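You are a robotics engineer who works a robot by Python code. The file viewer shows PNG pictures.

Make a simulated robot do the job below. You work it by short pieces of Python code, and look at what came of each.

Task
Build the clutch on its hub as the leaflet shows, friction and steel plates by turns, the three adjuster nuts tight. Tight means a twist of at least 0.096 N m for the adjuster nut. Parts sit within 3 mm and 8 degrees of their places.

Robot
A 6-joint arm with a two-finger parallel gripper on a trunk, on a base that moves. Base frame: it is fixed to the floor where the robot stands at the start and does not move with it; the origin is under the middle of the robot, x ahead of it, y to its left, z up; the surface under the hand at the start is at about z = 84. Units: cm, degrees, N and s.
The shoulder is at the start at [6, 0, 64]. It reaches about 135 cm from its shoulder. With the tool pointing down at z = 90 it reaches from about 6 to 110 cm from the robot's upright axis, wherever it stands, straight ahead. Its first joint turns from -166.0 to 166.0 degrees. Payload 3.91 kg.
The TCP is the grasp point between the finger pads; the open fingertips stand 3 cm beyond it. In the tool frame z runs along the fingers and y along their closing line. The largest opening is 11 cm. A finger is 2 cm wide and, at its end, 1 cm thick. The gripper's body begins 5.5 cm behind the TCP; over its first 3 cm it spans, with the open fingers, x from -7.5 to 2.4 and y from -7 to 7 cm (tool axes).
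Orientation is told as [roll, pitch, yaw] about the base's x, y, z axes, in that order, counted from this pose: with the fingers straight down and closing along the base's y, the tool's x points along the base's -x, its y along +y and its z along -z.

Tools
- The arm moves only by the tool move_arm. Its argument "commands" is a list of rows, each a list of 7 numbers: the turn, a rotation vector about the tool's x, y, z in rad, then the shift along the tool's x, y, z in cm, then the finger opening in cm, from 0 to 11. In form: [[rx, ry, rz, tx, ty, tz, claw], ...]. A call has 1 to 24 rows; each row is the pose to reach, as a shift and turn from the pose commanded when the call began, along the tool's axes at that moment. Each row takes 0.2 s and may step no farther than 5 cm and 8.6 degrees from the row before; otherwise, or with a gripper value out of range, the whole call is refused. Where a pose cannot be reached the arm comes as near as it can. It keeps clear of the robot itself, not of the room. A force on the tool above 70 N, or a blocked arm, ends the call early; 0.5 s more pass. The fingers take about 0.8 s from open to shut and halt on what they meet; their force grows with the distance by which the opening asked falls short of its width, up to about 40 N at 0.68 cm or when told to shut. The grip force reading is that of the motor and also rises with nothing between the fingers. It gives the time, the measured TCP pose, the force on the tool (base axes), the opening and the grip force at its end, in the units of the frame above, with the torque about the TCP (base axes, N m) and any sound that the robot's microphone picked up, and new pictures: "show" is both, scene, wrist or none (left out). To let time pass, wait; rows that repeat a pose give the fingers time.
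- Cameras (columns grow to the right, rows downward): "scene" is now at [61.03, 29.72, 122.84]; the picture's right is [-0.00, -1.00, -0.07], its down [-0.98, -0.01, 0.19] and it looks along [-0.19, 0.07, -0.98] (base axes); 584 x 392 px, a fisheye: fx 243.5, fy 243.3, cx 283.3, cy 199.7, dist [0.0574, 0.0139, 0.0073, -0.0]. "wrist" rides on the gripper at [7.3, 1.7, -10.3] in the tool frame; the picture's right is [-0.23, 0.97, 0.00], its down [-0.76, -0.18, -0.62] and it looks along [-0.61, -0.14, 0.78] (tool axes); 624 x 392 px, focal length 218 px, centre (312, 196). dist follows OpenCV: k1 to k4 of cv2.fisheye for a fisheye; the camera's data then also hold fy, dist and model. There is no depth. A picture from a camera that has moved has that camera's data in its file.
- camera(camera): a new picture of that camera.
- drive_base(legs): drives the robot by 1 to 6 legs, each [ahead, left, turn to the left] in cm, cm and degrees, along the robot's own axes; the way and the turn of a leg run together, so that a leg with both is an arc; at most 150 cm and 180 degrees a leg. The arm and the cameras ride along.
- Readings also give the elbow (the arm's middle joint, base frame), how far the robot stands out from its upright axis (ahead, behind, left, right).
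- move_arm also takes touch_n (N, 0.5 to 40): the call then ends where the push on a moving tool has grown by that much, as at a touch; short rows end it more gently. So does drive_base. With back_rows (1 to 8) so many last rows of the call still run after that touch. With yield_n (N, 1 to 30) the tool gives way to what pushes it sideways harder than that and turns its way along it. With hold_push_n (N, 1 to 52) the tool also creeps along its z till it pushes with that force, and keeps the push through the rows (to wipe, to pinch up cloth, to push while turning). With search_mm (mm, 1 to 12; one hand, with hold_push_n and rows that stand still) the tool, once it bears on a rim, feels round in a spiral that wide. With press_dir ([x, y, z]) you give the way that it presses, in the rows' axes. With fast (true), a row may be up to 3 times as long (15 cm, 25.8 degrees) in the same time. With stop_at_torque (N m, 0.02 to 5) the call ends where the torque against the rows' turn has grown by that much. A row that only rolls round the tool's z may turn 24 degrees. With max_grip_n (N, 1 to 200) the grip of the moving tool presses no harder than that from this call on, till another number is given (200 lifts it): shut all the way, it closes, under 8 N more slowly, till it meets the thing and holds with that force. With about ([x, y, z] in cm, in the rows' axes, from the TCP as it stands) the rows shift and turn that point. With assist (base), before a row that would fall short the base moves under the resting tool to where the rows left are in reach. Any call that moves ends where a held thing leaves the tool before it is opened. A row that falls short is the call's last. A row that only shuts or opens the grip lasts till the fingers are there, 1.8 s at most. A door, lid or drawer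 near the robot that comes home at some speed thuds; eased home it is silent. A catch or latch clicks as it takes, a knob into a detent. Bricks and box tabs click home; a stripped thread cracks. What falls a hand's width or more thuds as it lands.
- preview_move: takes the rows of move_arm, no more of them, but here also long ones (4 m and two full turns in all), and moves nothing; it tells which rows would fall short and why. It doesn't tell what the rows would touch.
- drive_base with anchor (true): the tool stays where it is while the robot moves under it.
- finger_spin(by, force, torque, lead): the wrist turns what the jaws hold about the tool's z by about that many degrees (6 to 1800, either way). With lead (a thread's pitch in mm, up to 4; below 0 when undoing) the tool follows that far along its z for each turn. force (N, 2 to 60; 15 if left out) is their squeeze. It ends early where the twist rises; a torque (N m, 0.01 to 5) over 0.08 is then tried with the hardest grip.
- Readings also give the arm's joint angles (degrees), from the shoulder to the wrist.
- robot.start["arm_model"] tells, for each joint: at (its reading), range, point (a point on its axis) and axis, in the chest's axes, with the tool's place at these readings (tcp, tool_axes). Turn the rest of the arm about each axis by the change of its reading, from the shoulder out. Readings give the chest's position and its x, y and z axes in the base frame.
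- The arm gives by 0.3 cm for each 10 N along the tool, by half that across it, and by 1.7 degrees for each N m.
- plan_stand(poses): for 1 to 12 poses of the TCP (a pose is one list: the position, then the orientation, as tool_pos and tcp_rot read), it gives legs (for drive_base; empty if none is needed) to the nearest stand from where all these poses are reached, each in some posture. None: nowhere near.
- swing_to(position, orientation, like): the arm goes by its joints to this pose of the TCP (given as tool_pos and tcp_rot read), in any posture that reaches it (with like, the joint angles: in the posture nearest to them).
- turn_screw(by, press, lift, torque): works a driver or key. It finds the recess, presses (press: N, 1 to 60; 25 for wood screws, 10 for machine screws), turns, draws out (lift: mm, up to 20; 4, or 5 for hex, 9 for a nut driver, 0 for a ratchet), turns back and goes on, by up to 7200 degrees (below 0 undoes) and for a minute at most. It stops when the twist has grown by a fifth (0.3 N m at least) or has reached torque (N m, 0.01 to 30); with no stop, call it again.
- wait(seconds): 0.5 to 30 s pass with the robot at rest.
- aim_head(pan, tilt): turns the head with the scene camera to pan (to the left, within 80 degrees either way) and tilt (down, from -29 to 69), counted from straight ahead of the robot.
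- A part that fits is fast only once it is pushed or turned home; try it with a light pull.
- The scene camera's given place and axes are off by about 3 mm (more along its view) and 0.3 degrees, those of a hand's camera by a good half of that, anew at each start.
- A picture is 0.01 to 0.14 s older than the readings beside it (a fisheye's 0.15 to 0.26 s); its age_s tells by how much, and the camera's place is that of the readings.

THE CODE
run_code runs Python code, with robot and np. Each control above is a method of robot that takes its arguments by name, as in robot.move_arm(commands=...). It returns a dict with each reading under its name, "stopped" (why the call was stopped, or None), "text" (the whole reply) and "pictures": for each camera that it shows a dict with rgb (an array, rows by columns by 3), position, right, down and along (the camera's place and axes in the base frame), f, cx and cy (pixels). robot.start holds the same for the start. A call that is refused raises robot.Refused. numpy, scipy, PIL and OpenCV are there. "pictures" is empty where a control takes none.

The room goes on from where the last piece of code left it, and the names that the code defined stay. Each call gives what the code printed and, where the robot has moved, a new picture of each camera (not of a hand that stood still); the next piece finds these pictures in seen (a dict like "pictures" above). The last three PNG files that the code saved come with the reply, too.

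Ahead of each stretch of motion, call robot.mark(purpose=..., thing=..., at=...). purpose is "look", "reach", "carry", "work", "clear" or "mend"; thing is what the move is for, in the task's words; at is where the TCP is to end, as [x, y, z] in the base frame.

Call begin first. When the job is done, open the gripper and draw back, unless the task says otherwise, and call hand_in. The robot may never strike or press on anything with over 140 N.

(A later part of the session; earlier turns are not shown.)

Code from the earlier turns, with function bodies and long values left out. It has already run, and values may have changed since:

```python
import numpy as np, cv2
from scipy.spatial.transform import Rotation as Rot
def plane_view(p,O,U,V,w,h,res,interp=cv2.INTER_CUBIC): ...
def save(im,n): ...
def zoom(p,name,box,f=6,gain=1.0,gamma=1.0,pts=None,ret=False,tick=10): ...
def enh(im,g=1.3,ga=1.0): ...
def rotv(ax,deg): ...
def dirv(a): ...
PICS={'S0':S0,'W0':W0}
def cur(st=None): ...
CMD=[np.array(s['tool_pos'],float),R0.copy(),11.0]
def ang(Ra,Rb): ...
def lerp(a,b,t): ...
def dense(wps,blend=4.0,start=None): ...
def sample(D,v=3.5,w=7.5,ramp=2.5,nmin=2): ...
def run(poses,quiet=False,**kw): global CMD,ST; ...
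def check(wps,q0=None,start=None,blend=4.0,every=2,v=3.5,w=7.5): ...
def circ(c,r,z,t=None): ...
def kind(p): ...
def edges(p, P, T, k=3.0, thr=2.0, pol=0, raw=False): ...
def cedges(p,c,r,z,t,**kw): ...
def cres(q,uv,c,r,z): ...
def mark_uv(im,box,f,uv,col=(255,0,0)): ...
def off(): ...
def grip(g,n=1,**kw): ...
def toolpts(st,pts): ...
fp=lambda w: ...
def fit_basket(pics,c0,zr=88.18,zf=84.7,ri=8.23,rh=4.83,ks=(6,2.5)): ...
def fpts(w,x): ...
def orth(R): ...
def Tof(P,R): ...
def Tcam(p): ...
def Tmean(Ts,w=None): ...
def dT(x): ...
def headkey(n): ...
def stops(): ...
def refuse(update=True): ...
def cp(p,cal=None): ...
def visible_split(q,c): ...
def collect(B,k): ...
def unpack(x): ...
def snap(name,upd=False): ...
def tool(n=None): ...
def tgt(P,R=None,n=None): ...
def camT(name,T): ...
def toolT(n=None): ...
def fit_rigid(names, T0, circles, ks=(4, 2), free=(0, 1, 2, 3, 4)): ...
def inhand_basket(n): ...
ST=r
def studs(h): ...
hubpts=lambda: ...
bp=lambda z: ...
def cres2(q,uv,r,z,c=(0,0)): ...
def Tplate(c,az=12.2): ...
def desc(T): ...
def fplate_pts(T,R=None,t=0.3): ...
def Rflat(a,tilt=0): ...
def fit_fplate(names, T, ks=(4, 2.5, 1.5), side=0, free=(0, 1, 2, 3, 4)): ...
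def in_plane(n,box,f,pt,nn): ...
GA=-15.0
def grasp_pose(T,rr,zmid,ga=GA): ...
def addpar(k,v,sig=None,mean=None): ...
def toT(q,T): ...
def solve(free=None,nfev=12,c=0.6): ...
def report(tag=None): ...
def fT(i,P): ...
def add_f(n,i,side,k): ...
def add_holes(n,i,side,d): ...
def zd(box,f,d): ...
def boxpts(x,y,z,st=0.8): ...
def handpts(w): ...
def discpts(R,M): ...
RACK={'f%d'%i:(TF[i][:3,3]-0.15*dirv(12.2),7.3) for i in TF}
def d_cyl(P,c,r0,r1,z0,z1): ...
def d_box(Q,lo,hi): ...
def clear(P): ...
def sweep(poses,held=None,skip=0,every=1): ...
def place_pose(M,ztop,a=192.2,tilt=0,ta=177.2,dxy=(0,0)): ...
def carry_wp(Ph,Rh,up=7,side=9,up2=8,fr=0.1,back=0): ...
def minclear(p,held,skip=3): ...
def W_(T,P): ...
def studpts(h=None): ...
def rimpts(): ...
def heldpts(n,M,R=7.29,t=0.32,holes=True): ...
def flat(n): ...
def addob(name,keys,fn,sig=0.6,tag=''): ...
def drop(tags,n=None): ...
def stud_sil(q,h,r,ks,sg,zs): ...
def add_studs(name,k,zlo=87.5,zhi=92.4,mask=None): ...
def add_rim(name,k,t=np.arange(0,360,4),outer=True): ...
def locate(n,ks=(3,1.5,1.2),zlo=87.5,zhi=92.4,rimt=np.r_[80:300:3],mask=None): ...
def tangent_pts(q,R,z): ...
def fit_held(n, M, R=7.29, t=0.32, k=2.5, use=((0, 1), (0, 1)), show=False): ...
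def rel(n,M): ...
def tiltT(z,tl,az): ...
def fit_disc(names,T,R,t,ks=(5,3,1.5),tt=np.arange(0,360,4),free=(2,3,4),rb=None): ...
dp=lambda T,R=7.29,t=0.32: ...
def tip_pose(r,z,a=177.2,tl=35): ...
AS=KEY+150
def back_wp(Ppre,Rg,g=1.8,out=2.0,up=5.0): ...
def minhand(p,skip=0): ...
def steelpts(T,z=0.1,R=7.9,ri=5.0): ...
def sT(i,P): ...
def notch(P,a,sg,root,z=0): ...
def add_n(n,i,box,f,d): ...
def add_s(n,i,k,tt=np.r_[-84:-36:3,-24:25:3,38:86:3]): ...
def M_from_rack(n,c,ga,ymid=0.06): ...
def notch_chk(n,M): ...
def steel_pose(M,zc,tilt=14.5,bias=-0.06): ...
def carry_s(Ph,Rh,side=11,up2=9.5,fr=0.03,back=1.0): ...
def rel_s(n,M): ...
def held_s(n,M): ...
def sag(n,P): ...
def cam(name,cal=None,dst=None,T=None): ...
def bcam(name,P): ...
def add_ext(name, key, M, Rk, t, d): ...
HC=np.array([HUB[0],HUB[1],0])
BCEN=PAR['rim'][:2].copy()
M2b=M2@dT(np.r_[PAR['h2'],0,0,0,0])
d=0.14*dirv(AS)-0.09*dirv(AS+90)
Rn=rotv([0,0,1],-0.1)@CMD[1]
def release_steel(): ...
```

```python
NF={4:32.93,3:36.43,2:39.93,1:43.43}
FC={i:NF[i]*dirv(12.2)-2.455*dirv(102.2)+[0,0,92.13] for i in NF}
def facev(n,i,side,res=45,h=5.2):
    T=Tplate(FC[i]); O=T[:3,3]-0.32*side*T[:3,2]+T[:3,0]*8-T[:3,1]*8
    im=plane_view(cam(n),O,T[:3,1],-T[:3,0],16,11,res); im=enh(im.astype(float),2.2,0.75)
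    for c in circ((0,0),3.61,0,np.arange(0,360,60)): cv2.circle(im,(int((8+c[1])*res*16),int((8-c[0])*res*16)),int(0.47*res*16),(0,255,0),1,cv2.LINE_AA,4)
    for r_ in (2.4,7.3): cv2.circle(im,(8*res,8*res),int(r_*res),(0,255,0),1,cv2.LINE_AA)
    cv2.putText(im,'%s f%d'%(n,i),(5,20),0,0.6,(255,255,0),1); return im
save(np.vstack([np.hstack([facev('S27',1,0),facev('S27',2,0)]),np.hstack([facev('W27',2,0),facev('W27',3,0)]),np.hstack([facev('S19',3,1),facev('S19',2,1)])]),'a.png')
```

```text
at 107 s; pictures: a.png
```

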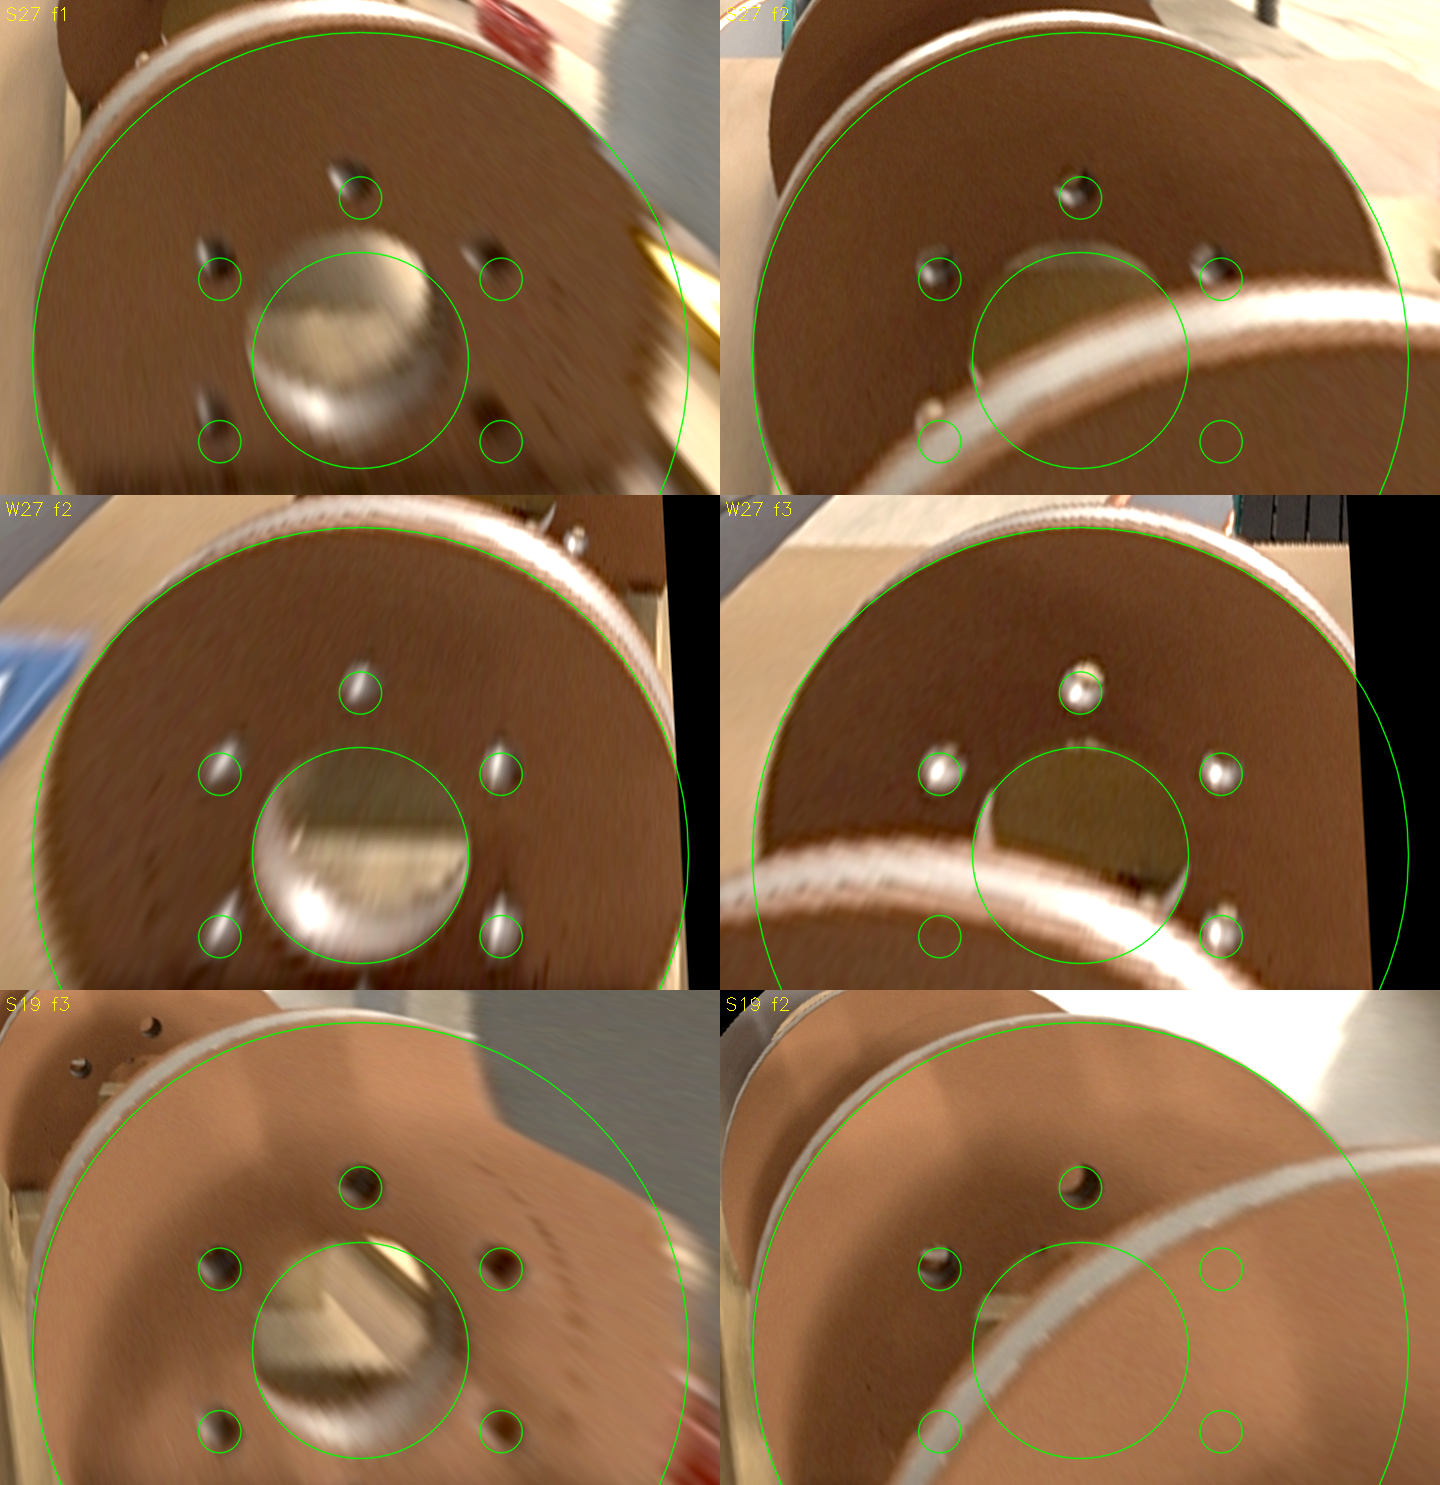

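```python
FR=7.31
def fetch_f(i,n):
    Pg,Rg=grasp_pose(Tplate(FC[i]),8.47,-0.15); Ppre=Pg+[0,0,3.8]
    b=np.r_[CMD[0][:2]*0.45+Ppre[:2]*0.55,107.5]
    wp=[(b,lerp((b,CMD[1],0),(Ppre,Rg,0),0.7)[1],1.8),(Ppre+[0,0,1.8],Rg,1.8),(Pg,Rg,1.5)]
    p=sample(dense(wp,[6,1.5]),3.8,8,ramp=3); mh=minhand(p[:-4]); print(mh,len(p)); assert mh[0]>1.5
    robot.mark(purpose='reach',thing='friction plate',at=Pg.round(1).tolist())
    run(p+[p[-1]],quiet=True); print('off',(cur()[0]-Pg).round(2),ST['wrist_force']); assert not ST['stopped']
    grip(0,2); snap(n); del RACK['f%d'%i]
    M=M_from_rack(n,FC[i],GA,-0.13); M=fit_held(n,M,FR,0.32,k=3); print(M[:3,3].round(3),np.degrees(np.arctan2(M[0,0],-M[2,0])).round(2)); return M
def carry_f(M,n,ztop=95.4):
    Ph,Rh=place_pose(M,ztop,180+12.25)
    for side,up2 in ((10,8.5),(11,9.5),(12,10.5)):
        wp=carry_wp(Ph,Rh,side=side,up2=up2,fr=0.03); p=sample(dense(wp,[2.5,5,3]),3.6,7.5,ramp=3)
        ok=minclear(p[:-3],discpts(7.3,M)); print(ok,len(p))
        if ok[0]>1.8: break
    assert ok[0]>1.8
    robot.mark(purpose='carry',thing='friction plate',at=np.r_[Ph[:2],92.5].round(1).tolist())
    run(p+[p[-1]]); snap(n); locate(n,zlo=88.5)
M3=fetch_f(3,'32'); 
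ims=[np.vstack([zoom(PICS['S32'],'',(276,38,302,68),10,1.5,0.8,ret=True,tick=5),zoom(PICS['S32'],'',(274,308,300,330),10,1.5,0.8,ret=True,tick=5),zoom(PICS['W32'],'',(276,14,302,44),10,1.5,0.8,ret=True,tick=5)])]
if abs(ST['grip_width']-0.32)<0.1:
    carry_f(M3,'33'); M3b=fit_held('33',M3,FR,0.32); rel('33',M3); rel('33',M3b)
    ims.append(np.vstack([zoom(PICS['S33'],'',(276,38,302,68),10,1.5,0.8,ret=True,tick=5),zoom(PICS['S33'],'',(274,308,300,330),10,1.5,0.8,ret=True,tick=5),zoom(PICS['W33'],'',(276,14,302,44),10,1.5,0.8,ret=True,tick=5)]))
save(np.hstack(ims),'a.png')
```

```text
(np.float64(5.140219757985507), 'rack', 8) 13
off [ 0.03 -0.19  0.28] [0.2, 0.2, -0.6]
t 111.3 pos [35.58, 7.19, 100.6] rot [-0.1, 14.6, 102.3] F [-0.3, -0.1, 0.8] T [0.03, -0.03, 0.02] w 0.31 gf 40.1 q [-23.3, -28.3, 0.0, 121.0, -14.4, 89.9, -78.7]  
  >> mean force: [-0.41, 0.23, 0.15]
  >> joints allow a turn about the tool's z of: [250.0, -90.0]
held shift [0.049 0.008] res [ 0.91  0.09 -1.16] [('S', 0), ('S', 1), ('W', 1)] before [ 0.57 -0.93 -1.52]
[-0.168 -0.13   8.588] 14.62
(np.float64(2.903926524659036), 'rack', 5) 21
t 116.1 pos [31.59, 33.92, 95.48] rot [-89.8, -0.2, 87.7] F [-0.8, -0.4, -1.8] T [0.0, 0.14, 0.03] w 0.31 gf 39.8 q [-81.9, -17.3, 0.0, 140.8, -93.1, 85.1, 33.8]  
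  >> joints allow a turn about the tool's z of: [130.0, -200.0]
locate 33 [ 0.03 -0.09 -0.05  0.01 -0.01  0.01] med 0.22 254
held shift [0.034 0.047] res [-0.06 -0.02  0.06] [('S', 0), ('S', 1), ('W', 1)] before [-1.18 -1.   -0.9 ]
plate-hub [ 0.012 -0.005] ztop 95.66 tilt [ 0.21 -0.18] turn -0.13
plate-hub [-0.011 -0.058] ztop 95.66 tilt [ 0.21 -0.18] turn -0.13
at 116 s; pictures: scene, wrist, a.png
```

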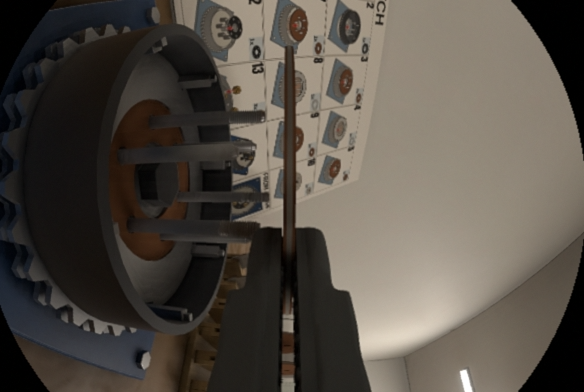

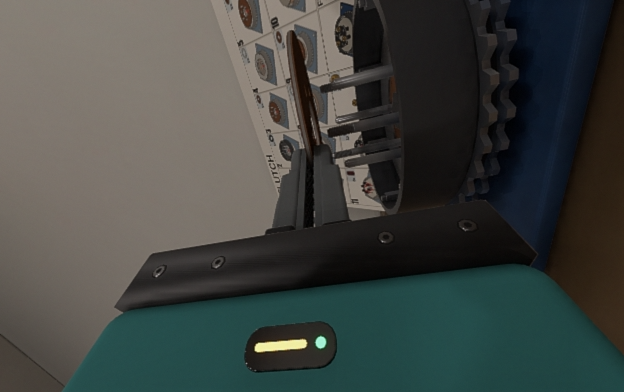

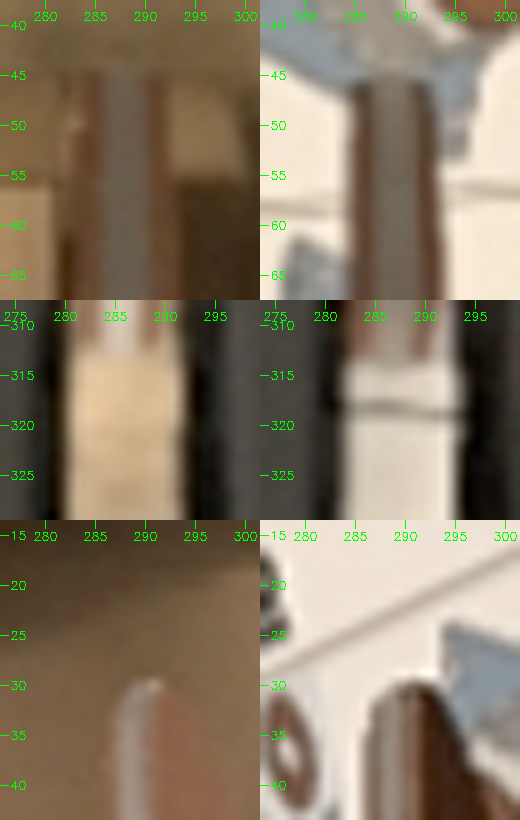

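```python
def thread_f(d,dz,touch=4):
    zs=[z for z in (0.25,0.6,0.9,1.1,1.3,1.55,1.85,2.1,2.35,2.6,2.85,3.1) if z<dz-0.1]+[dz]
    return run([(CMD[0]+np.r_[d,-z],CMD[1],0) for z in zs],touch_n=touch)
M3=M3b
r=thread_f([-0.03,0.04],95.66-92.66); snap('34'); locate('34',zlo=88.5,zhi=91.8); rel('34',M3)
```

```text
t 119.6 pos [31.44, 33.85, 92.37] rot [-89.8, -0.1, 87.8] F [0.1, 2.5, -1.5] T [-0.02, 0.15, 0.12] w 0.31 gf 39.3 q [-82.0, -15.3, 0.0, 143.1, -93.4, 85.3, 38.1]  
  >> joints allow a turn about the tool's z of: [130.0, -210.0]
locate 34 [ 0.06  0.12  0.    0.01  0.01 -0.  ] med 0.21 131
plate-hub [-0.086 -0.079] ztop 92.38 tilt [ 0.19 -0.11] turn -0.02
at 120 s; pictures: scene, wrist
```

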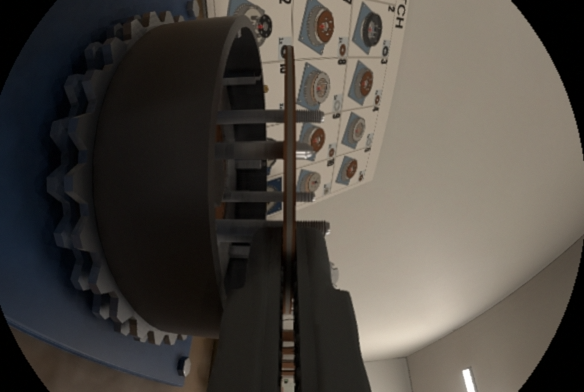

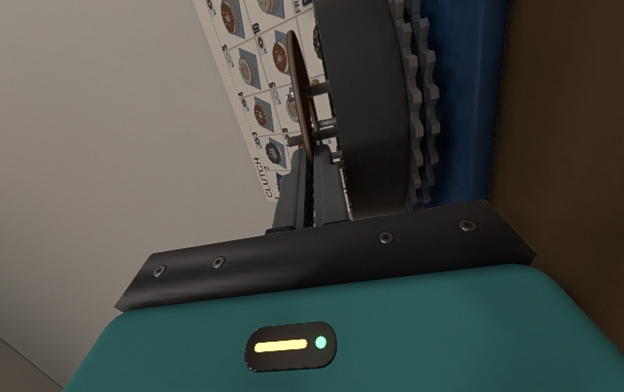

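```python
def release_f(dxy=(0,0),g=0.5):
    P0,R=CMD[0]+np.r_[dxy,0],CMD[1]; b=dirv(177.2)
    robot.mark(purpose='clear',thing='friction plate',at=(P0+3*b+[0,0,5]).round(1).tolist())
    run([(P0+[0,0,0.05],R,g)]+[(P0+d*b+[0,0,z],rotv(dirv(177.2+90),-t)@R,g) for d,z,t in ((0.4,0.05,0),(1.2,0.05,0),(2.3,0.1,0),(2.9,1.0,3),(3.0,2.8,10),(2.8,4.4,17),(2.6,5.2,21))])
release_f((0.02,0.06)); snap('35')
```

```text
t 121.8 pos [28.95, 33.71, 97.53] rot [-69.2, -0.2, 87.6] F [-0.2, -0.6, -0.3] T [-0.01, -0.01, 0.01] w 0.45 gf 0.1 q [-84.2, -22.0, 0.0, 133.6, -71.6, 79.4, 19.4]  
  >> joints allow a turn about the tool's z of: [150.0, -190.0]
at 122 s; pictures: scene, wrist
```

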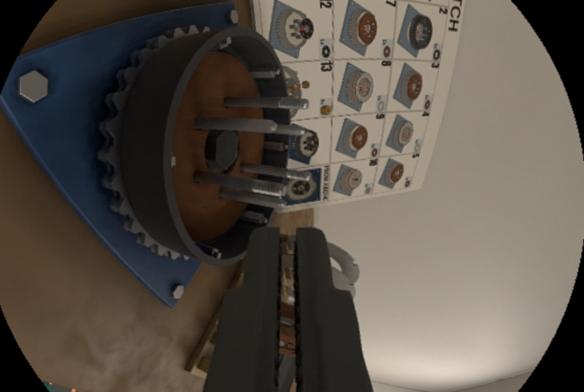

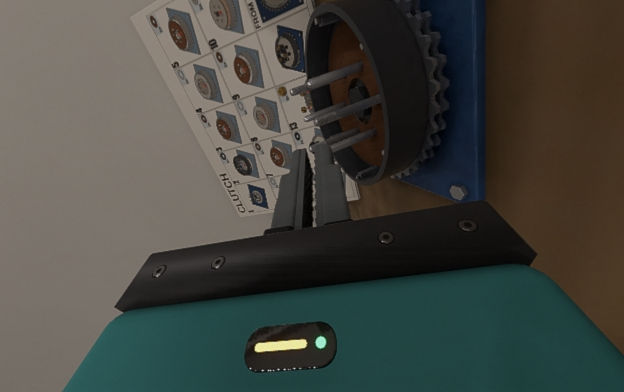

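```python
locate('35',zlo=88.6,rimt=np.arange(0,360,4))
T=fit_disc(['S35'],tiltT(87.8,0,177),FR,0.32,ks=(3,1.5),tt=np.r_[90:250:3],rb=2.4)
assert abs(T[2,3]-87.8)<0.2 and T[2,2]>0.9995
SC={i:(46.8+3.5*(i-1))*dirv(12.2)-2.455*dirv(102.2)+[0,0,92.78] for i in (1,2,3)}
def ends(ns):
    return np.hstack([np.vstack([zoom(PICS['S'+n],'',(276,26,302,56),10,1.5,0.8,ret=True,tick=5),zoom(PICS['S'+n],'',(274,308,300,334),10,1.5,0.8,ret=True,tick=5),zoom(PICS['W'+n],'',(276,2,302,32),10,1.5,0.8,ret=True,tick=5)]) for n in ns])
def fetch_s(i,n):
    Pg,Rg=grasp_pose(Tplate(SC[i]),9.15,0,0); Ppre=Pg+[0,0,3.6]
    b=np.r_[CMD[0][:2]*0.5+Ppre[:2]*0.5,108.5]
    wp=[(b,lerp((b,CMD[1],0),(Ppre,Rg,0),0.7)[1],1.8),(Ppre+[0,0,2.0],Rg,1.8),(Pg,Rg,1.5)]
    p=sample(dense(wp,[6,1.5]),3.8,8,ramp=3); mh=minhand(p[:-4]); print(mh,len(p),minhand(p)); assert mh[0]>1.5
    robot.mark(purpose='reach',thing='steel plate',at=Pg.round(1).tolist())
    run(p+[p[-1]],quiet=True); print('off',(cur()[0]-Pg).round(2),ST['wrist_force']); assert not ST['stopped']
    grip(0,2); snap(n); del RACK['s%d'%i]
    M=M_from_rack(n,SC[i],0,-0.03); M=fit_held(n,M,8.0,0.2,k=3); print(M[:3,3].round(3),np.degrees(np.arctan2(M[0,0],-M[2,0])).round(2)); notch_chk(n,M); return M
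def carry_steel(M,n,tilt,zc=92.9):
    Ph,Rh=steel_pose(M,zc,tilt)
    for side,up2,back in ((11,9.5,1),(11,10,3),(11,11,6)):
        wp=carry_s(Ph,Rh,side,up2,0.03,back); p=sample(dense(wp,[2.5,5,2.5]),3.6,7.5,ramp=3)
        ok=minclear(p[:-4],discpts(8,M),skip=3); mh=minhand(p[3:-2]); print(ok,mh,len(p))
        if ok[0]>1.8 and mh[0]>1.8: break
    assert ok[0]>1.8 and mh[0]>1.8
    robot.mark(purpose='carry',thing='steel plate',at=(Ph-[0,0,zc-89.9]).round(1).tolist())
    run(p+[p[-1]]); snap(n); locate(n,zlo=88.8,zhi=91.0,rimt=np.r_[90:310:3])
M4=fetch_s(2,'36'); assert abs(ST['grip_width']-0.15)<0.1
carry_steel(M4,'37',13.3); rel_s('37',M4); M4b=fit_held('37',M4,8.0,0.2); rel_s('37',M4b); save(ends(['36','37']),'a.png')
```

```text
locate 35 [ 0.02  0.05 -0.02  0.04 -0.03  0.04] med 0.33 251
centre [ 0.    0.   87.66] tilt 0.1 high side at 64 res 0.23
(np.float64(4.344605326393455), 'studs', 2) 15 (np.float64(0.5601733882666496), 'rack', 14)
off [ 0.2  -0.54 -0.11] [0.5, -0.6, 0.2]
t 126.2 pos [49.83, 7.68, 101.82] rot [0.0, -0.3, 102.2] F [-0.9, -0.3, 0.7] T [0.0, 0.13, -0.03] w 0.16 gf 39.8 q [-9.9, -14.7, 0.0, 109.6, 0.2, 85.1, -92.3]  
  >> mean force: [-0.64, 0.05, 0.3]
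  >> joints allow a turn about the tool's z of: [260.0, -80.0]
held shift [-0.036  0.065] res [-0.12 -0.01  0.12] [('S', 0), ('S', 1), ('W', 1)] before [-1.68 -0.14 -1.06]
[-0.391 -0.03   9.121] -0.25
S [[288.2, 156.6], [288.5, 118.9]] [[288.1, 159.0], [288.4, 120.4]] [ True  True]
W [[298.3, 101.9], [302.1, 121.2]] [[298.2, 101.4], [302.3, 121.7]] [ True  True]
(np.float64(3.4749834854041257), 'rack', 3) (np.float64(2.5624961206326504), 'studs', 14) 20
t 130.8 pos [31.43, 31.03, 94.95] rot [-76.5, -0.5, 103.1] F [-0.4, -0.2, -1.7] T [-0.09, 0.17, 0.0] w 0.16 gf 40.7 q [-77.2, -28.9, 0.0, 143.3, -87.6, 61.1, 21.1]  
  >> joints allow a turn about the tool's z of: [150.0, -190.0]
locate 37 [ 0.06  0.   -0.01  0.   -0.   -0.02] med 0.19 219
along 0.063 side 0.272 zc 92.82 tilt 13.50 sidetilt 0.37 turn 0.05
held shift [0.102 0.047] res [ 0.22  0.01 -0.29] [('S', 0), ('S', 1), ('W', 1)] before [-0.41 -2.32 -1.17]
along 0.162 side 0.319 zc 92.85 tilt 13.50 sidetilt 0.37 turn 0.05
at 131 s; pictures: scene, wrist, a.png
```

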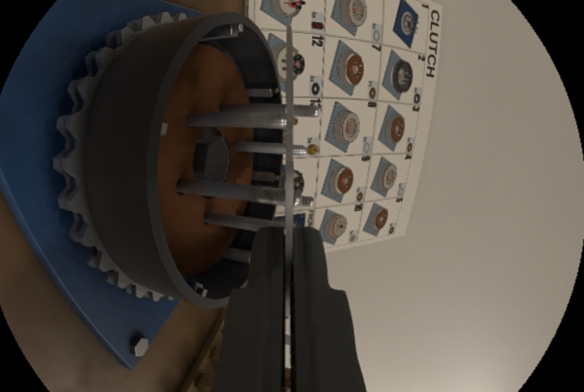

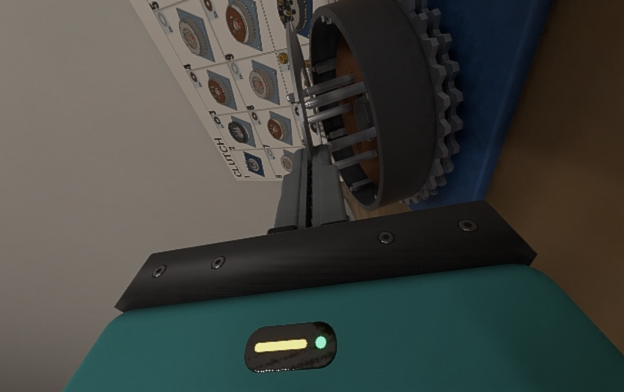

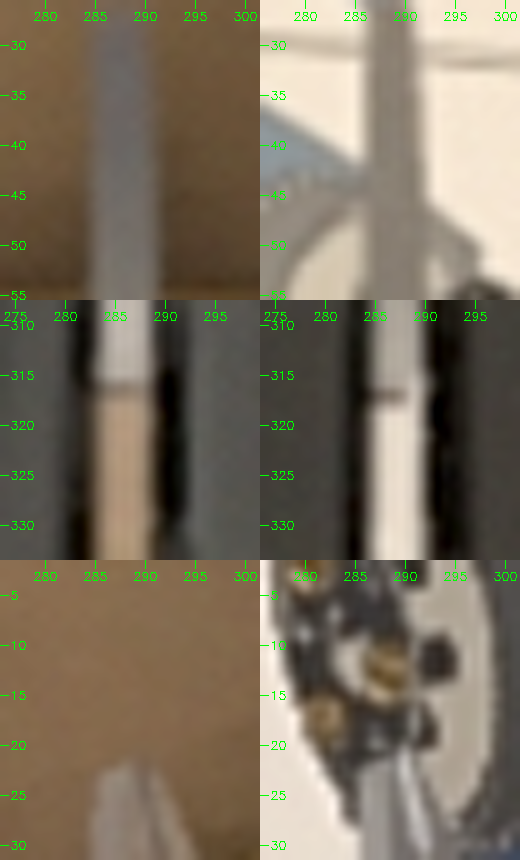

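```python
M4=Tmean([M4,M4b])
def lower_s(al,sd_,dz,roll=0,turn=0,touch=3):
    d=al*dirv(AS)+sd_*dirv(AS+90); Rn=rotv([0,0,1],turn)@rotv(dirv(AS),roll)@CMD[1]
    n=int(np.ceil((dz-0.15)/0.3)); L=[(0.7,0.1),(1,0.2)]+[(1,0.2+(dz-0.2)*(k+1)/n) for k in range(n)]+[(1,dz)]
    return run([(CMD[0]+d*f+[0,0,-z],Rn,0) for f,z in L],touch_n=touch)
r=lower_s(-0.13,-0.28,92.84-91.0,roll=0.3); snap('38'); locate('38',zlo=88.8,zhi=90.3,rimt=np.r_[100:290:3]); rel_s('38',M4)
```

```text
t 133.6 pos [31.71, 31.31, 93.14] rot [-76.8, 0.0, 103.1] F [0.3, -0.2, -1.7] T [-0.04, 0.18, 0.02] w 0.16 gf 40.4 q [-77.1, -27.4, 0.0, 144.5, -89.4, 61.1, 23.9]  
  >> joints allow a turn about the tool's z of: [140.0, -190.0]
locate 38 [ 0.03  0.   -0.07 -0.    0.   -0.  ] med 0.21 133
along -0.067 side -0.012 zc 91.16 tilt 13.23 sidetilt -0.10 turn 0.06
at 134 s; pictures: scene, wrist
```

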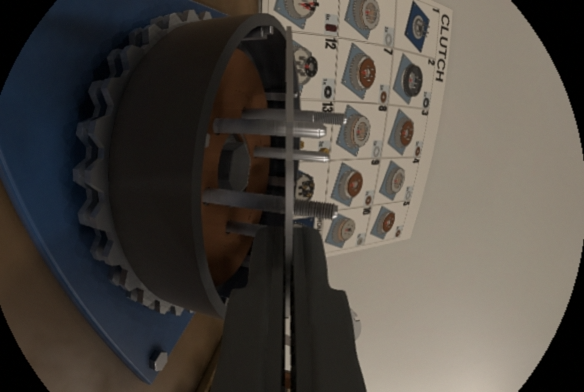

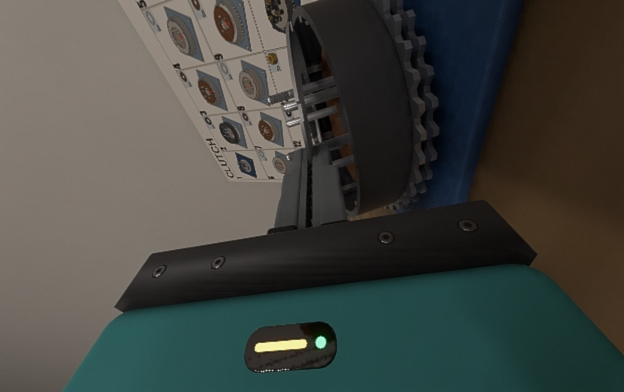

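```python
r=lower_s(0,0,91.16-89.85); snap('39'); locate('39',zlo=88.8,zhi=90.3,rimt=np.r_[100:290:3]); T=rel_s('39',M4)
zoom(cam('S39'),'a.png',(240,10,340,140),8,2.4,0.7)
if not r['stopped'] and T[2,3]<90.0 and np.hypot(*r['wrist_force'][:2])<3.5 and r['wrist_force'][2]<-0.3:
    release_steel(); snap('40'); locate('40',zlo=88.8,rimt=np.arange(0,360,4))
    zoom(cam('S40'),'b.png',(120,10,340,280),5,2.4,0.7,pts=[(circ(BCEN,4.96,87.86),(0,255,0)),(circ(BCEN,8,87.86),(0,255,0))])
```

```text
t 135.7 pos [31.67, 31.4, 91.99] rot [-77.0, -0.1, 103.2] F [-0.5, -1.1, -0.8] T [-0.03, 0.13, 0.04] w 0.16 gf 40.2 q [-77.1, -26.8, 0.0, 145.6, -90.5, 61.0, 26.0] STOP stopped in row 7: the force on the tool changed by as much as was asked; the commanded pose now lies on the row's line, as far along as the tool got
  >> joints allow a turn about the tool's z of: [140.0, -190.0]
  >> stopped in row 7: the force on the tool changed by as much as was asked; the commanded pose now lies on the row's line, as far along as the tool got
locate 39 [-0.    0.06  0.02 -0.01  0.01 -0.01] med 0.22 98
along -0.185 side -0.084 zc 89.91 tilt 13.09 sidetilt -0.01 turn 0.12
at 136 s; pictures: scene, wrist, a.png
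```

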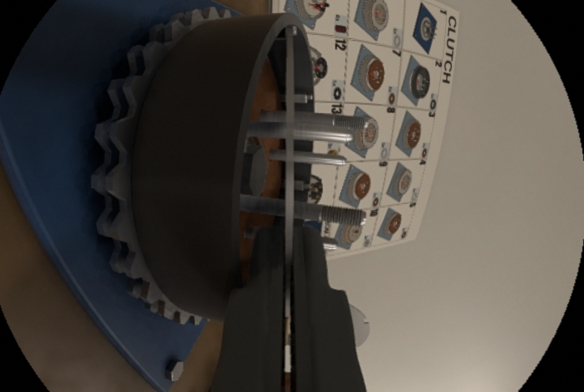

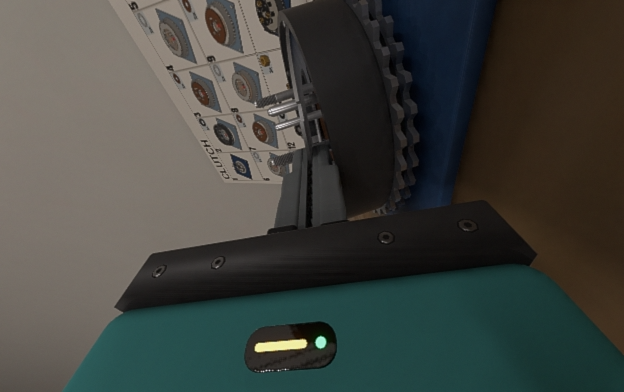

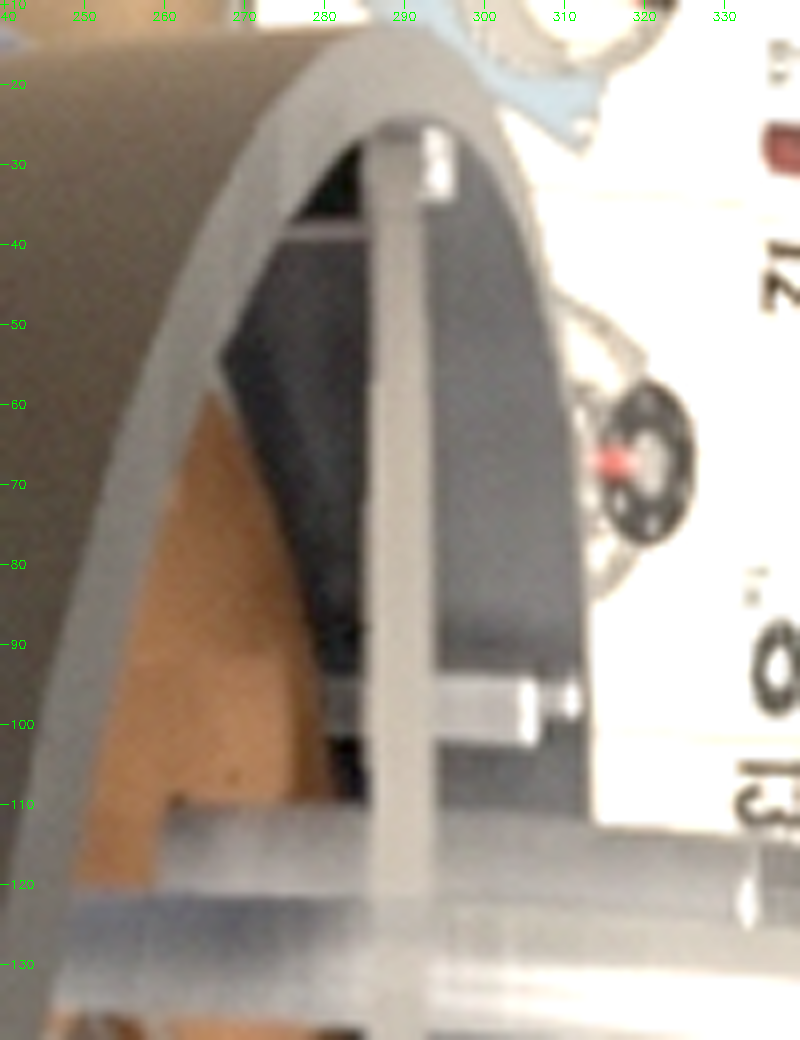

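```python
d=0.13*dirv(AS)+0.06*dirv(AS+90)
r=run([(CMD[0]+d*f+[0,0,-z],CMD[1],0) for f,z in ((1,0),(1,0.05),(1,0.1))])
release_steel(); snap('40'); locate('40',zlo=88.8,rimt=np.arange(0,360,4))
zoom(cam('S40'),'b.png',(120,10,340,280),5,2.4,0.7,pts=[(circ(BCEN,4.96,87.86),(0,255,0)),(circ(BCEN,8,87.86),(0,255,0))])
```

```text
t 136.6 pos [31.58, 31.39, 91.78] rot [-76.8, 0.0, 103.0] F [0.9, -0.4, -1.6] T [-0.03, 0.16, 0.06] w 0.16 gf 39.8 q [-77.2, -26.8, 0.0, 145.7, -90.4, 61.2, 26.0]  
  >> joints allow a turn about the tool's z of: [140.0, -190.0]
t 139.0 pos [28.22, 30.51, 99.62] rot [-61.0, 0.0, 102.9] F [0.4, 0.1, -0.8] T [-0.01, 0.01, 0.01] w 0.46 gf 0.1 q [-80.0, -32.0, 0.0, 134.3, -63.6, 64.0, 0.1]  
  >> joints allow a turn about the tool's z of: [170.0, -170.0]
locate 40 [ 0.02  0.05  0.    0.03  0.   -0.04] med 0.18 269
at 139 s; pictures: scene, wrist, b.png
```

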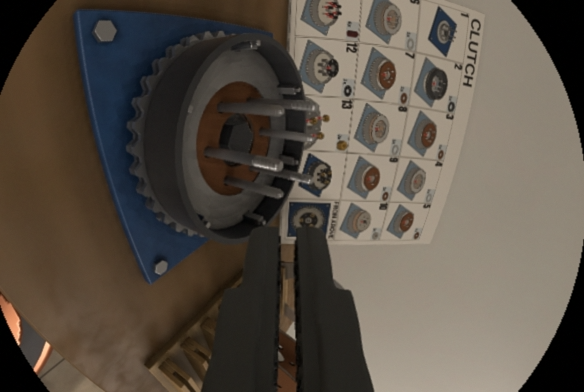

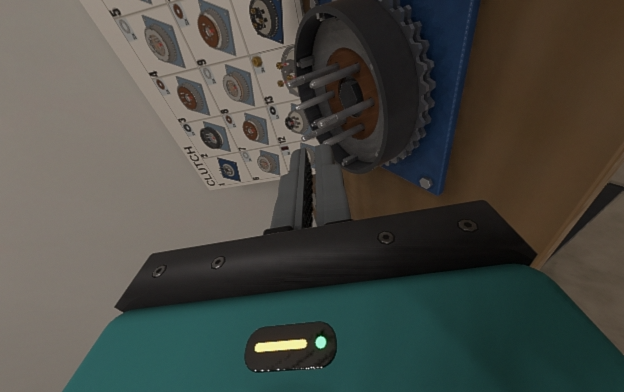

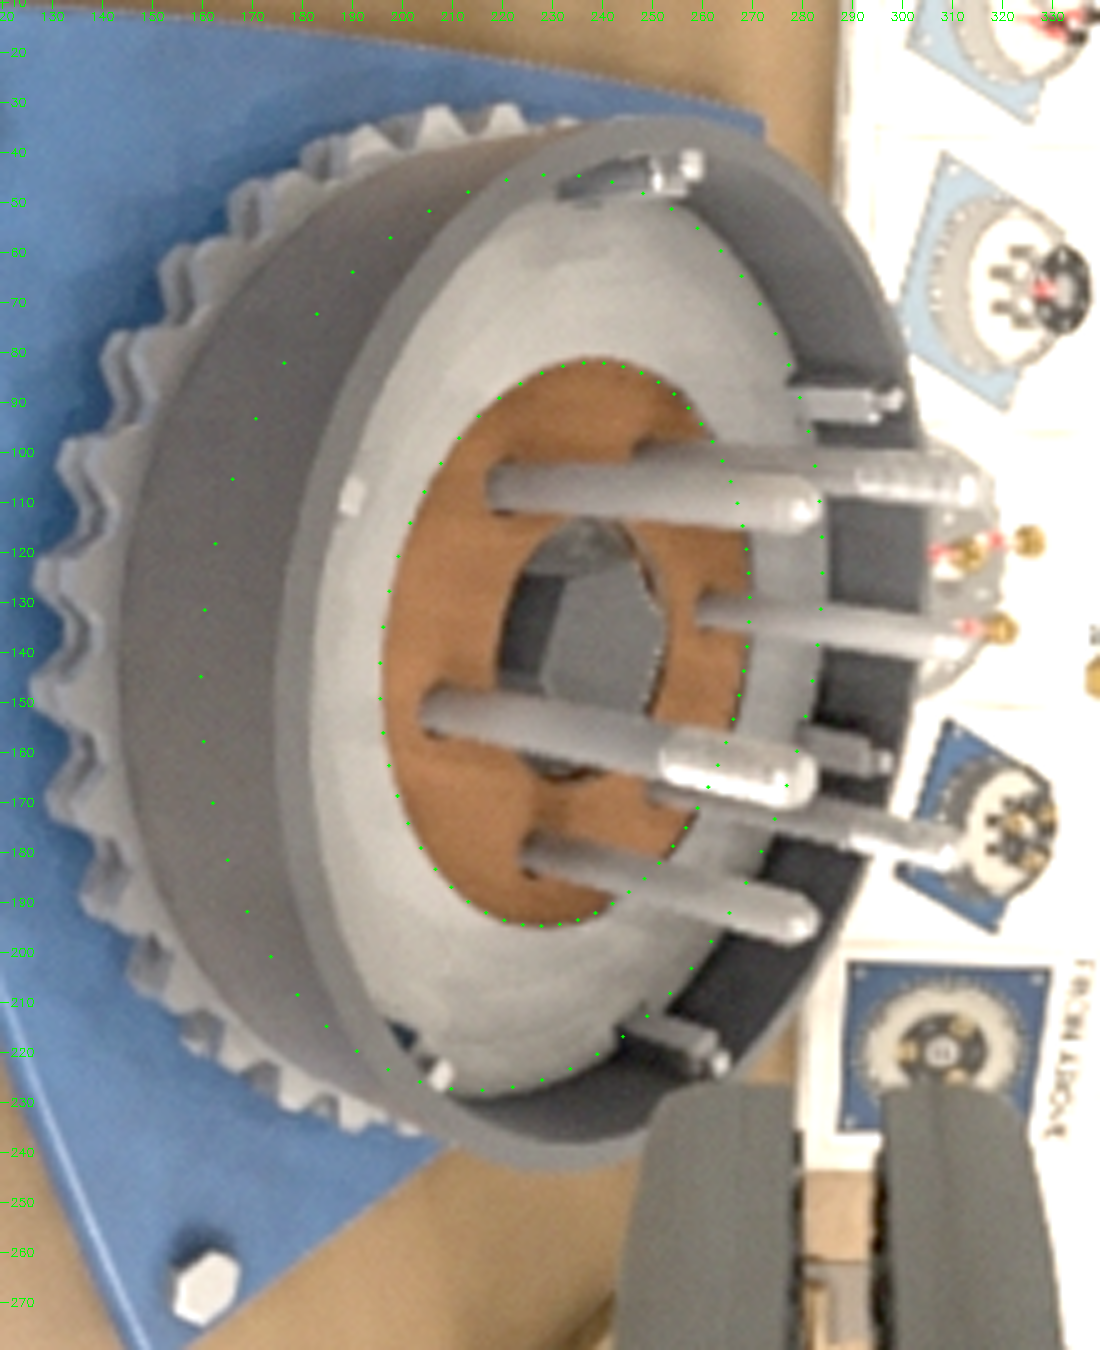

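```python
def sync():
    P,R=tool(); print('sync',(P-CMD[0]).round(2),np.degrees(Rot.from_matrix(R@CMD[1].T).as_rotvec()).round(2)); CMD[0]=P; CMD[1]=R
def endsf(ns):
    return np.hstack([np.vstack([zoom(PICS['S'+n],'',(276,34,302,64),10,1.5,0.8,ret=True,tick=5),zoom(PICS['S'+n],'',(274,304,300,330),10,1.5,0.8,ret=True,tick=5),zoom(PICS['W'+n],'',(276,12,302,42),10,1.5,0.8,ret=True,tick=5)]) for n in ns])
sync(); M5=fetch_f(2,'41'); assert abs(ST['grip_width']-0.32)<0.1
carry_f(M5,'42'); M5b=fit_held('42',M5,FR,0.32); rel('42',M5); rel('42',M5b); save(endsf(['41','42']),'a.png')
```

```text
sync [-0.01  0.06 -0.14] [-0.21 -0.05 -0.14]
(np.float64(5.452058740624895), 'rack', 8) 13
off [-0.02  0.04  0.09] [-0.6, 0.0, -0.4]
t 142.5 pos [38.92, 8.19, 100.38] rot [0.2, 14.7, 102.4] F [1.4, 0.6, 2.9] T [0.04, -0.13, -0.01] w 0.31 gf 39.6 q [-22.7, -24.6, 0.0, 118.9, -14.5, 88.6, -78.9]  
  >> mean force: [0.51, 0.26, 1.31]
  >> joints allow a turn about the tool's z of: [250.0, -90.0]
held shift [0.004 0.065] res [ 0.67  0.08 -0.85] [('S', 0), ('S', 1), ('W', 1)] before [-0.72 -0.43 -2.03]
[ 0.123 -0.13   8.589] 14.74
(np.float64(2.886592378650254), 'rack', 5) 21
t 147.2 pos [31.59, 34.28, 95.2] rot [-89.9, -0.2, 87.4] F [0.7, 0.0, -2.5] T [0.03, 0.11, -0.02] w 0.31 gf 40.3 q [-82.0, -16.6, 0.0, 140.5, -92.9, 85.4, 34.2]  
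  >> joints allow a turn about the tool's z of: [130.0, -200.0]
locate 42 [ 0.01 -0.09 -0.09  0.02 -0.01  0.01] med 0.22 268
held shift [0.085 0.025] res [-0.17 -0.05  0.21] [('S', 0), ('S', 1), ('W', 1)] before [-1.01 -1.88 -0.65]
plate-hub [-0.059  0.15 ] ztop 95.47 tilt [ 0.15 -0.16] turn -0.22
plate-hub [-0.137  0.108] ztop 95.47 tilt [ 0.15 -0.16] turn -0.22
at 147 s; pictures: scene, wrist, a.png
```

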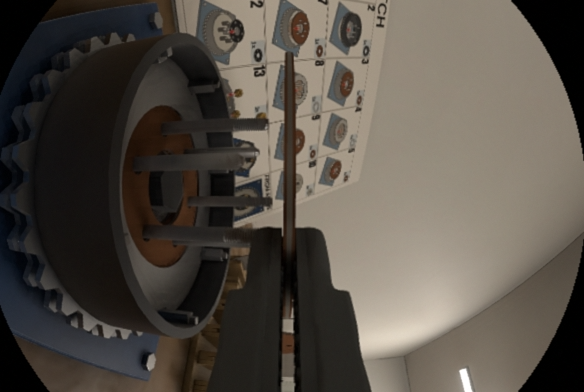

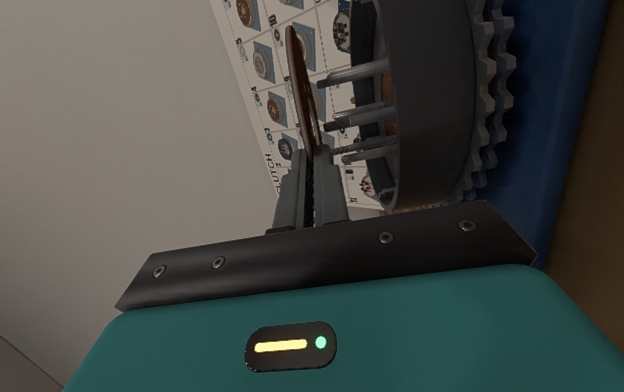

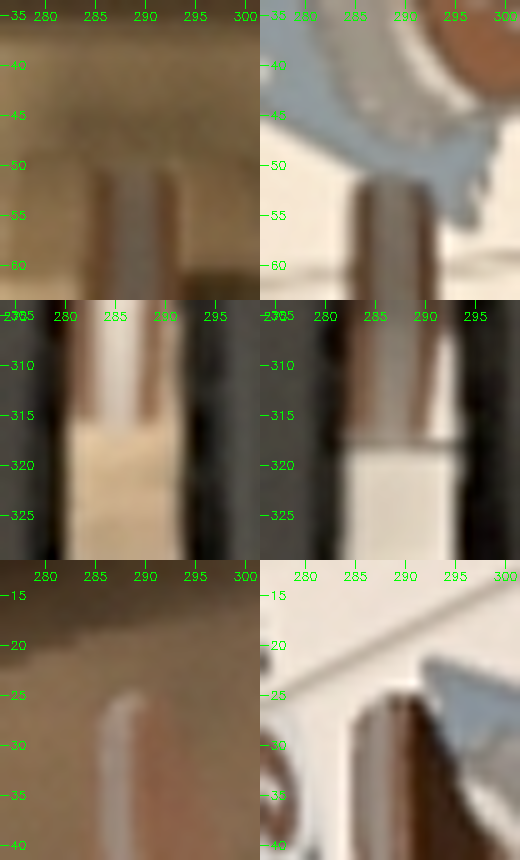

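```python
M5=Tmean([M5,M5b],[0.35,0.65])
r=thread_f([0.09,-0.11],95.47-92.6); snap('43'); locate('43',zlo=88.8,zhi=91.8); T=rel('43',M5)
if T[2,3]<92.9 and T[2,3]>92.3:
    release_f(np.clip(HC[:2]-T[:2,3],-0.08,0.08)); snap('44'); locate('44',zlo=89,rimt=np.arange(0,360,4))
    T=fit_disc(['S44'],tiltT(88.16,0,177),FR,0.32,ks=(3,1.5),tt=np.r_[90:250:3],rb=2.4)
```

```text
t 148.8 pos [31.53, 34.17, 94.29] rot [-89.8, -0.1, 87.4] F [-0.6, 0.4, -0.6] T [0.01, 0.16, 0.02] w 0.31 gf 40.0 q [-81.9, -16.1, 0.0, 141.3, -93.1, 85.2, 35.4] STOP stopped in row 6: the force on the tool changed by as much as was asked; the commanded pose now lies on the row's line, as far along as the tool got
  >> joints allow a turn about the tool's z of: [130.0, -200.0]
  >> stopped in row 6: the force on the tool changed by as much as was asked; the commanded pose now lies on the row's line, as far along as the tool got
locate 43 [ 0.03  0.07 -0.01  0.01 -0.04 -0.  ] med 0.2 228
plate-hub [0.037 0.01 ] ztop 94.37 tilt [ 0.27 -0.07] turn -0.17
at 149 s; pictures: scene, wrist
```

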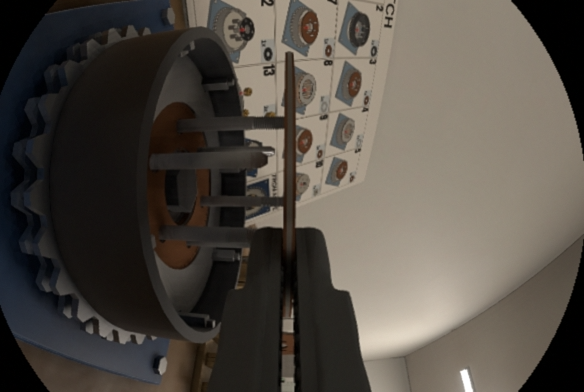

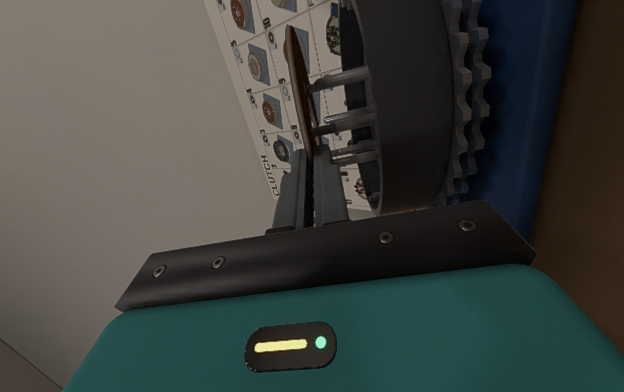

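```python
M5c=fit_held('43',M5,FR,0.32); rel('43',M5c)
zoom(cam('W43'),'a.png',(285,65,345,165),12,2.5,0.7,pts=studpts()[:1]+heldpts('43',M5c,FR)[2:]); zoom(cam('S43'),'b.png',(255,100,315,250),9,2.0,0.7,pts=studpts()[:1]+heldpts('43',M5c,FR)[2:])
```

```text
held shift [0.039 0.006] res [-0.01 -0.02  0.01] [('S', 0), ('S', 1), ('W', 1)] before [-0.28 -0.83 -0.29]
plate-hub [ 0.    -0.004] ztop 94.37 tilt [ 0.27 -0.07] turn -0.17
at 149 s; pictures: a.png, b.png
```

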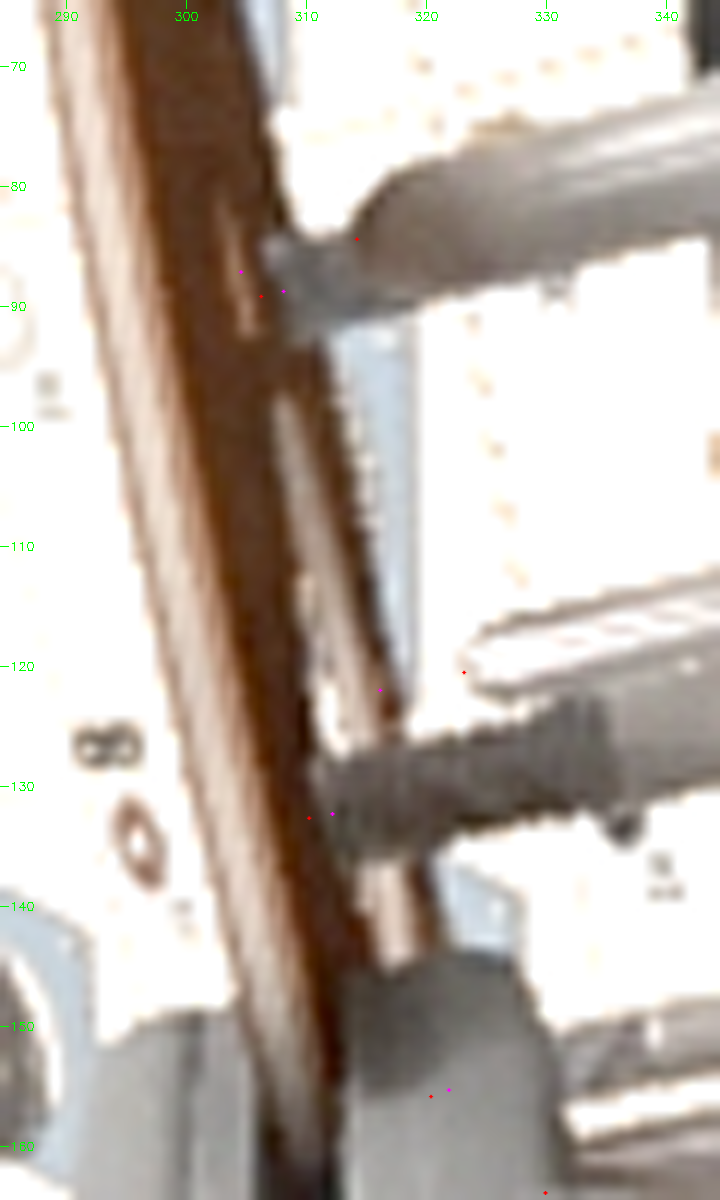

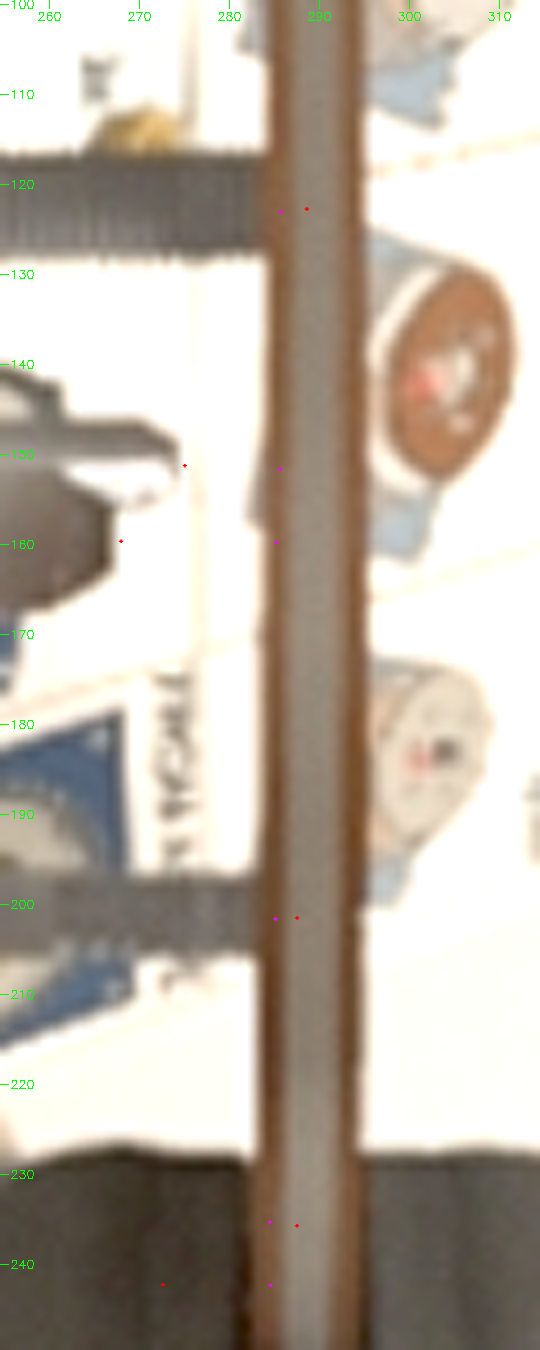

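```python
M5=M5c
r=thread_f([-0.02,-0.02],94.37-92.6,touch=5); snap('44'); locate('44',zlo=88.8,zhi=91.8); T=rel('44',M5)
if T[2,3]<92.9 and T[2,3]>92.3:
    release_f(np.clip(HC[:2]-T[:2,3],-0.08,0.08)); snap('45'); locate('45',zlo=89,rimt=np.arange(0,360,4))
    T=fit_disc(['S45'],tiltT(88.16,0,177),FR,0.32,ks=(3,1.5),tt=np.r_[90:250:3],rb=2.4)
```

```text
t 150.6 pos [31.63, 34.25, 92.69] rot [-89.8, -0.1, 87.4] F [1.0, 0.7, -1.1] T [0.02, 0.15, -0.01] w 0.31 gf 39.8 q [-81.9, -15.0, 0.0, 142.4, -93.3, 85.4, 37.7]  
  >> joints allow a turn about the tool's z of: [130.0, -210.0]
locate 44 [ 0.02 -0.04 -0.03 -0.   -0.02 -0.03] med 0.2 163
plate-hub [-0.017  0.012] ztop 92.92 tilt [ 0.23 -0.09] turn -0.20
at 151 s; pictures: scene, wrist
```

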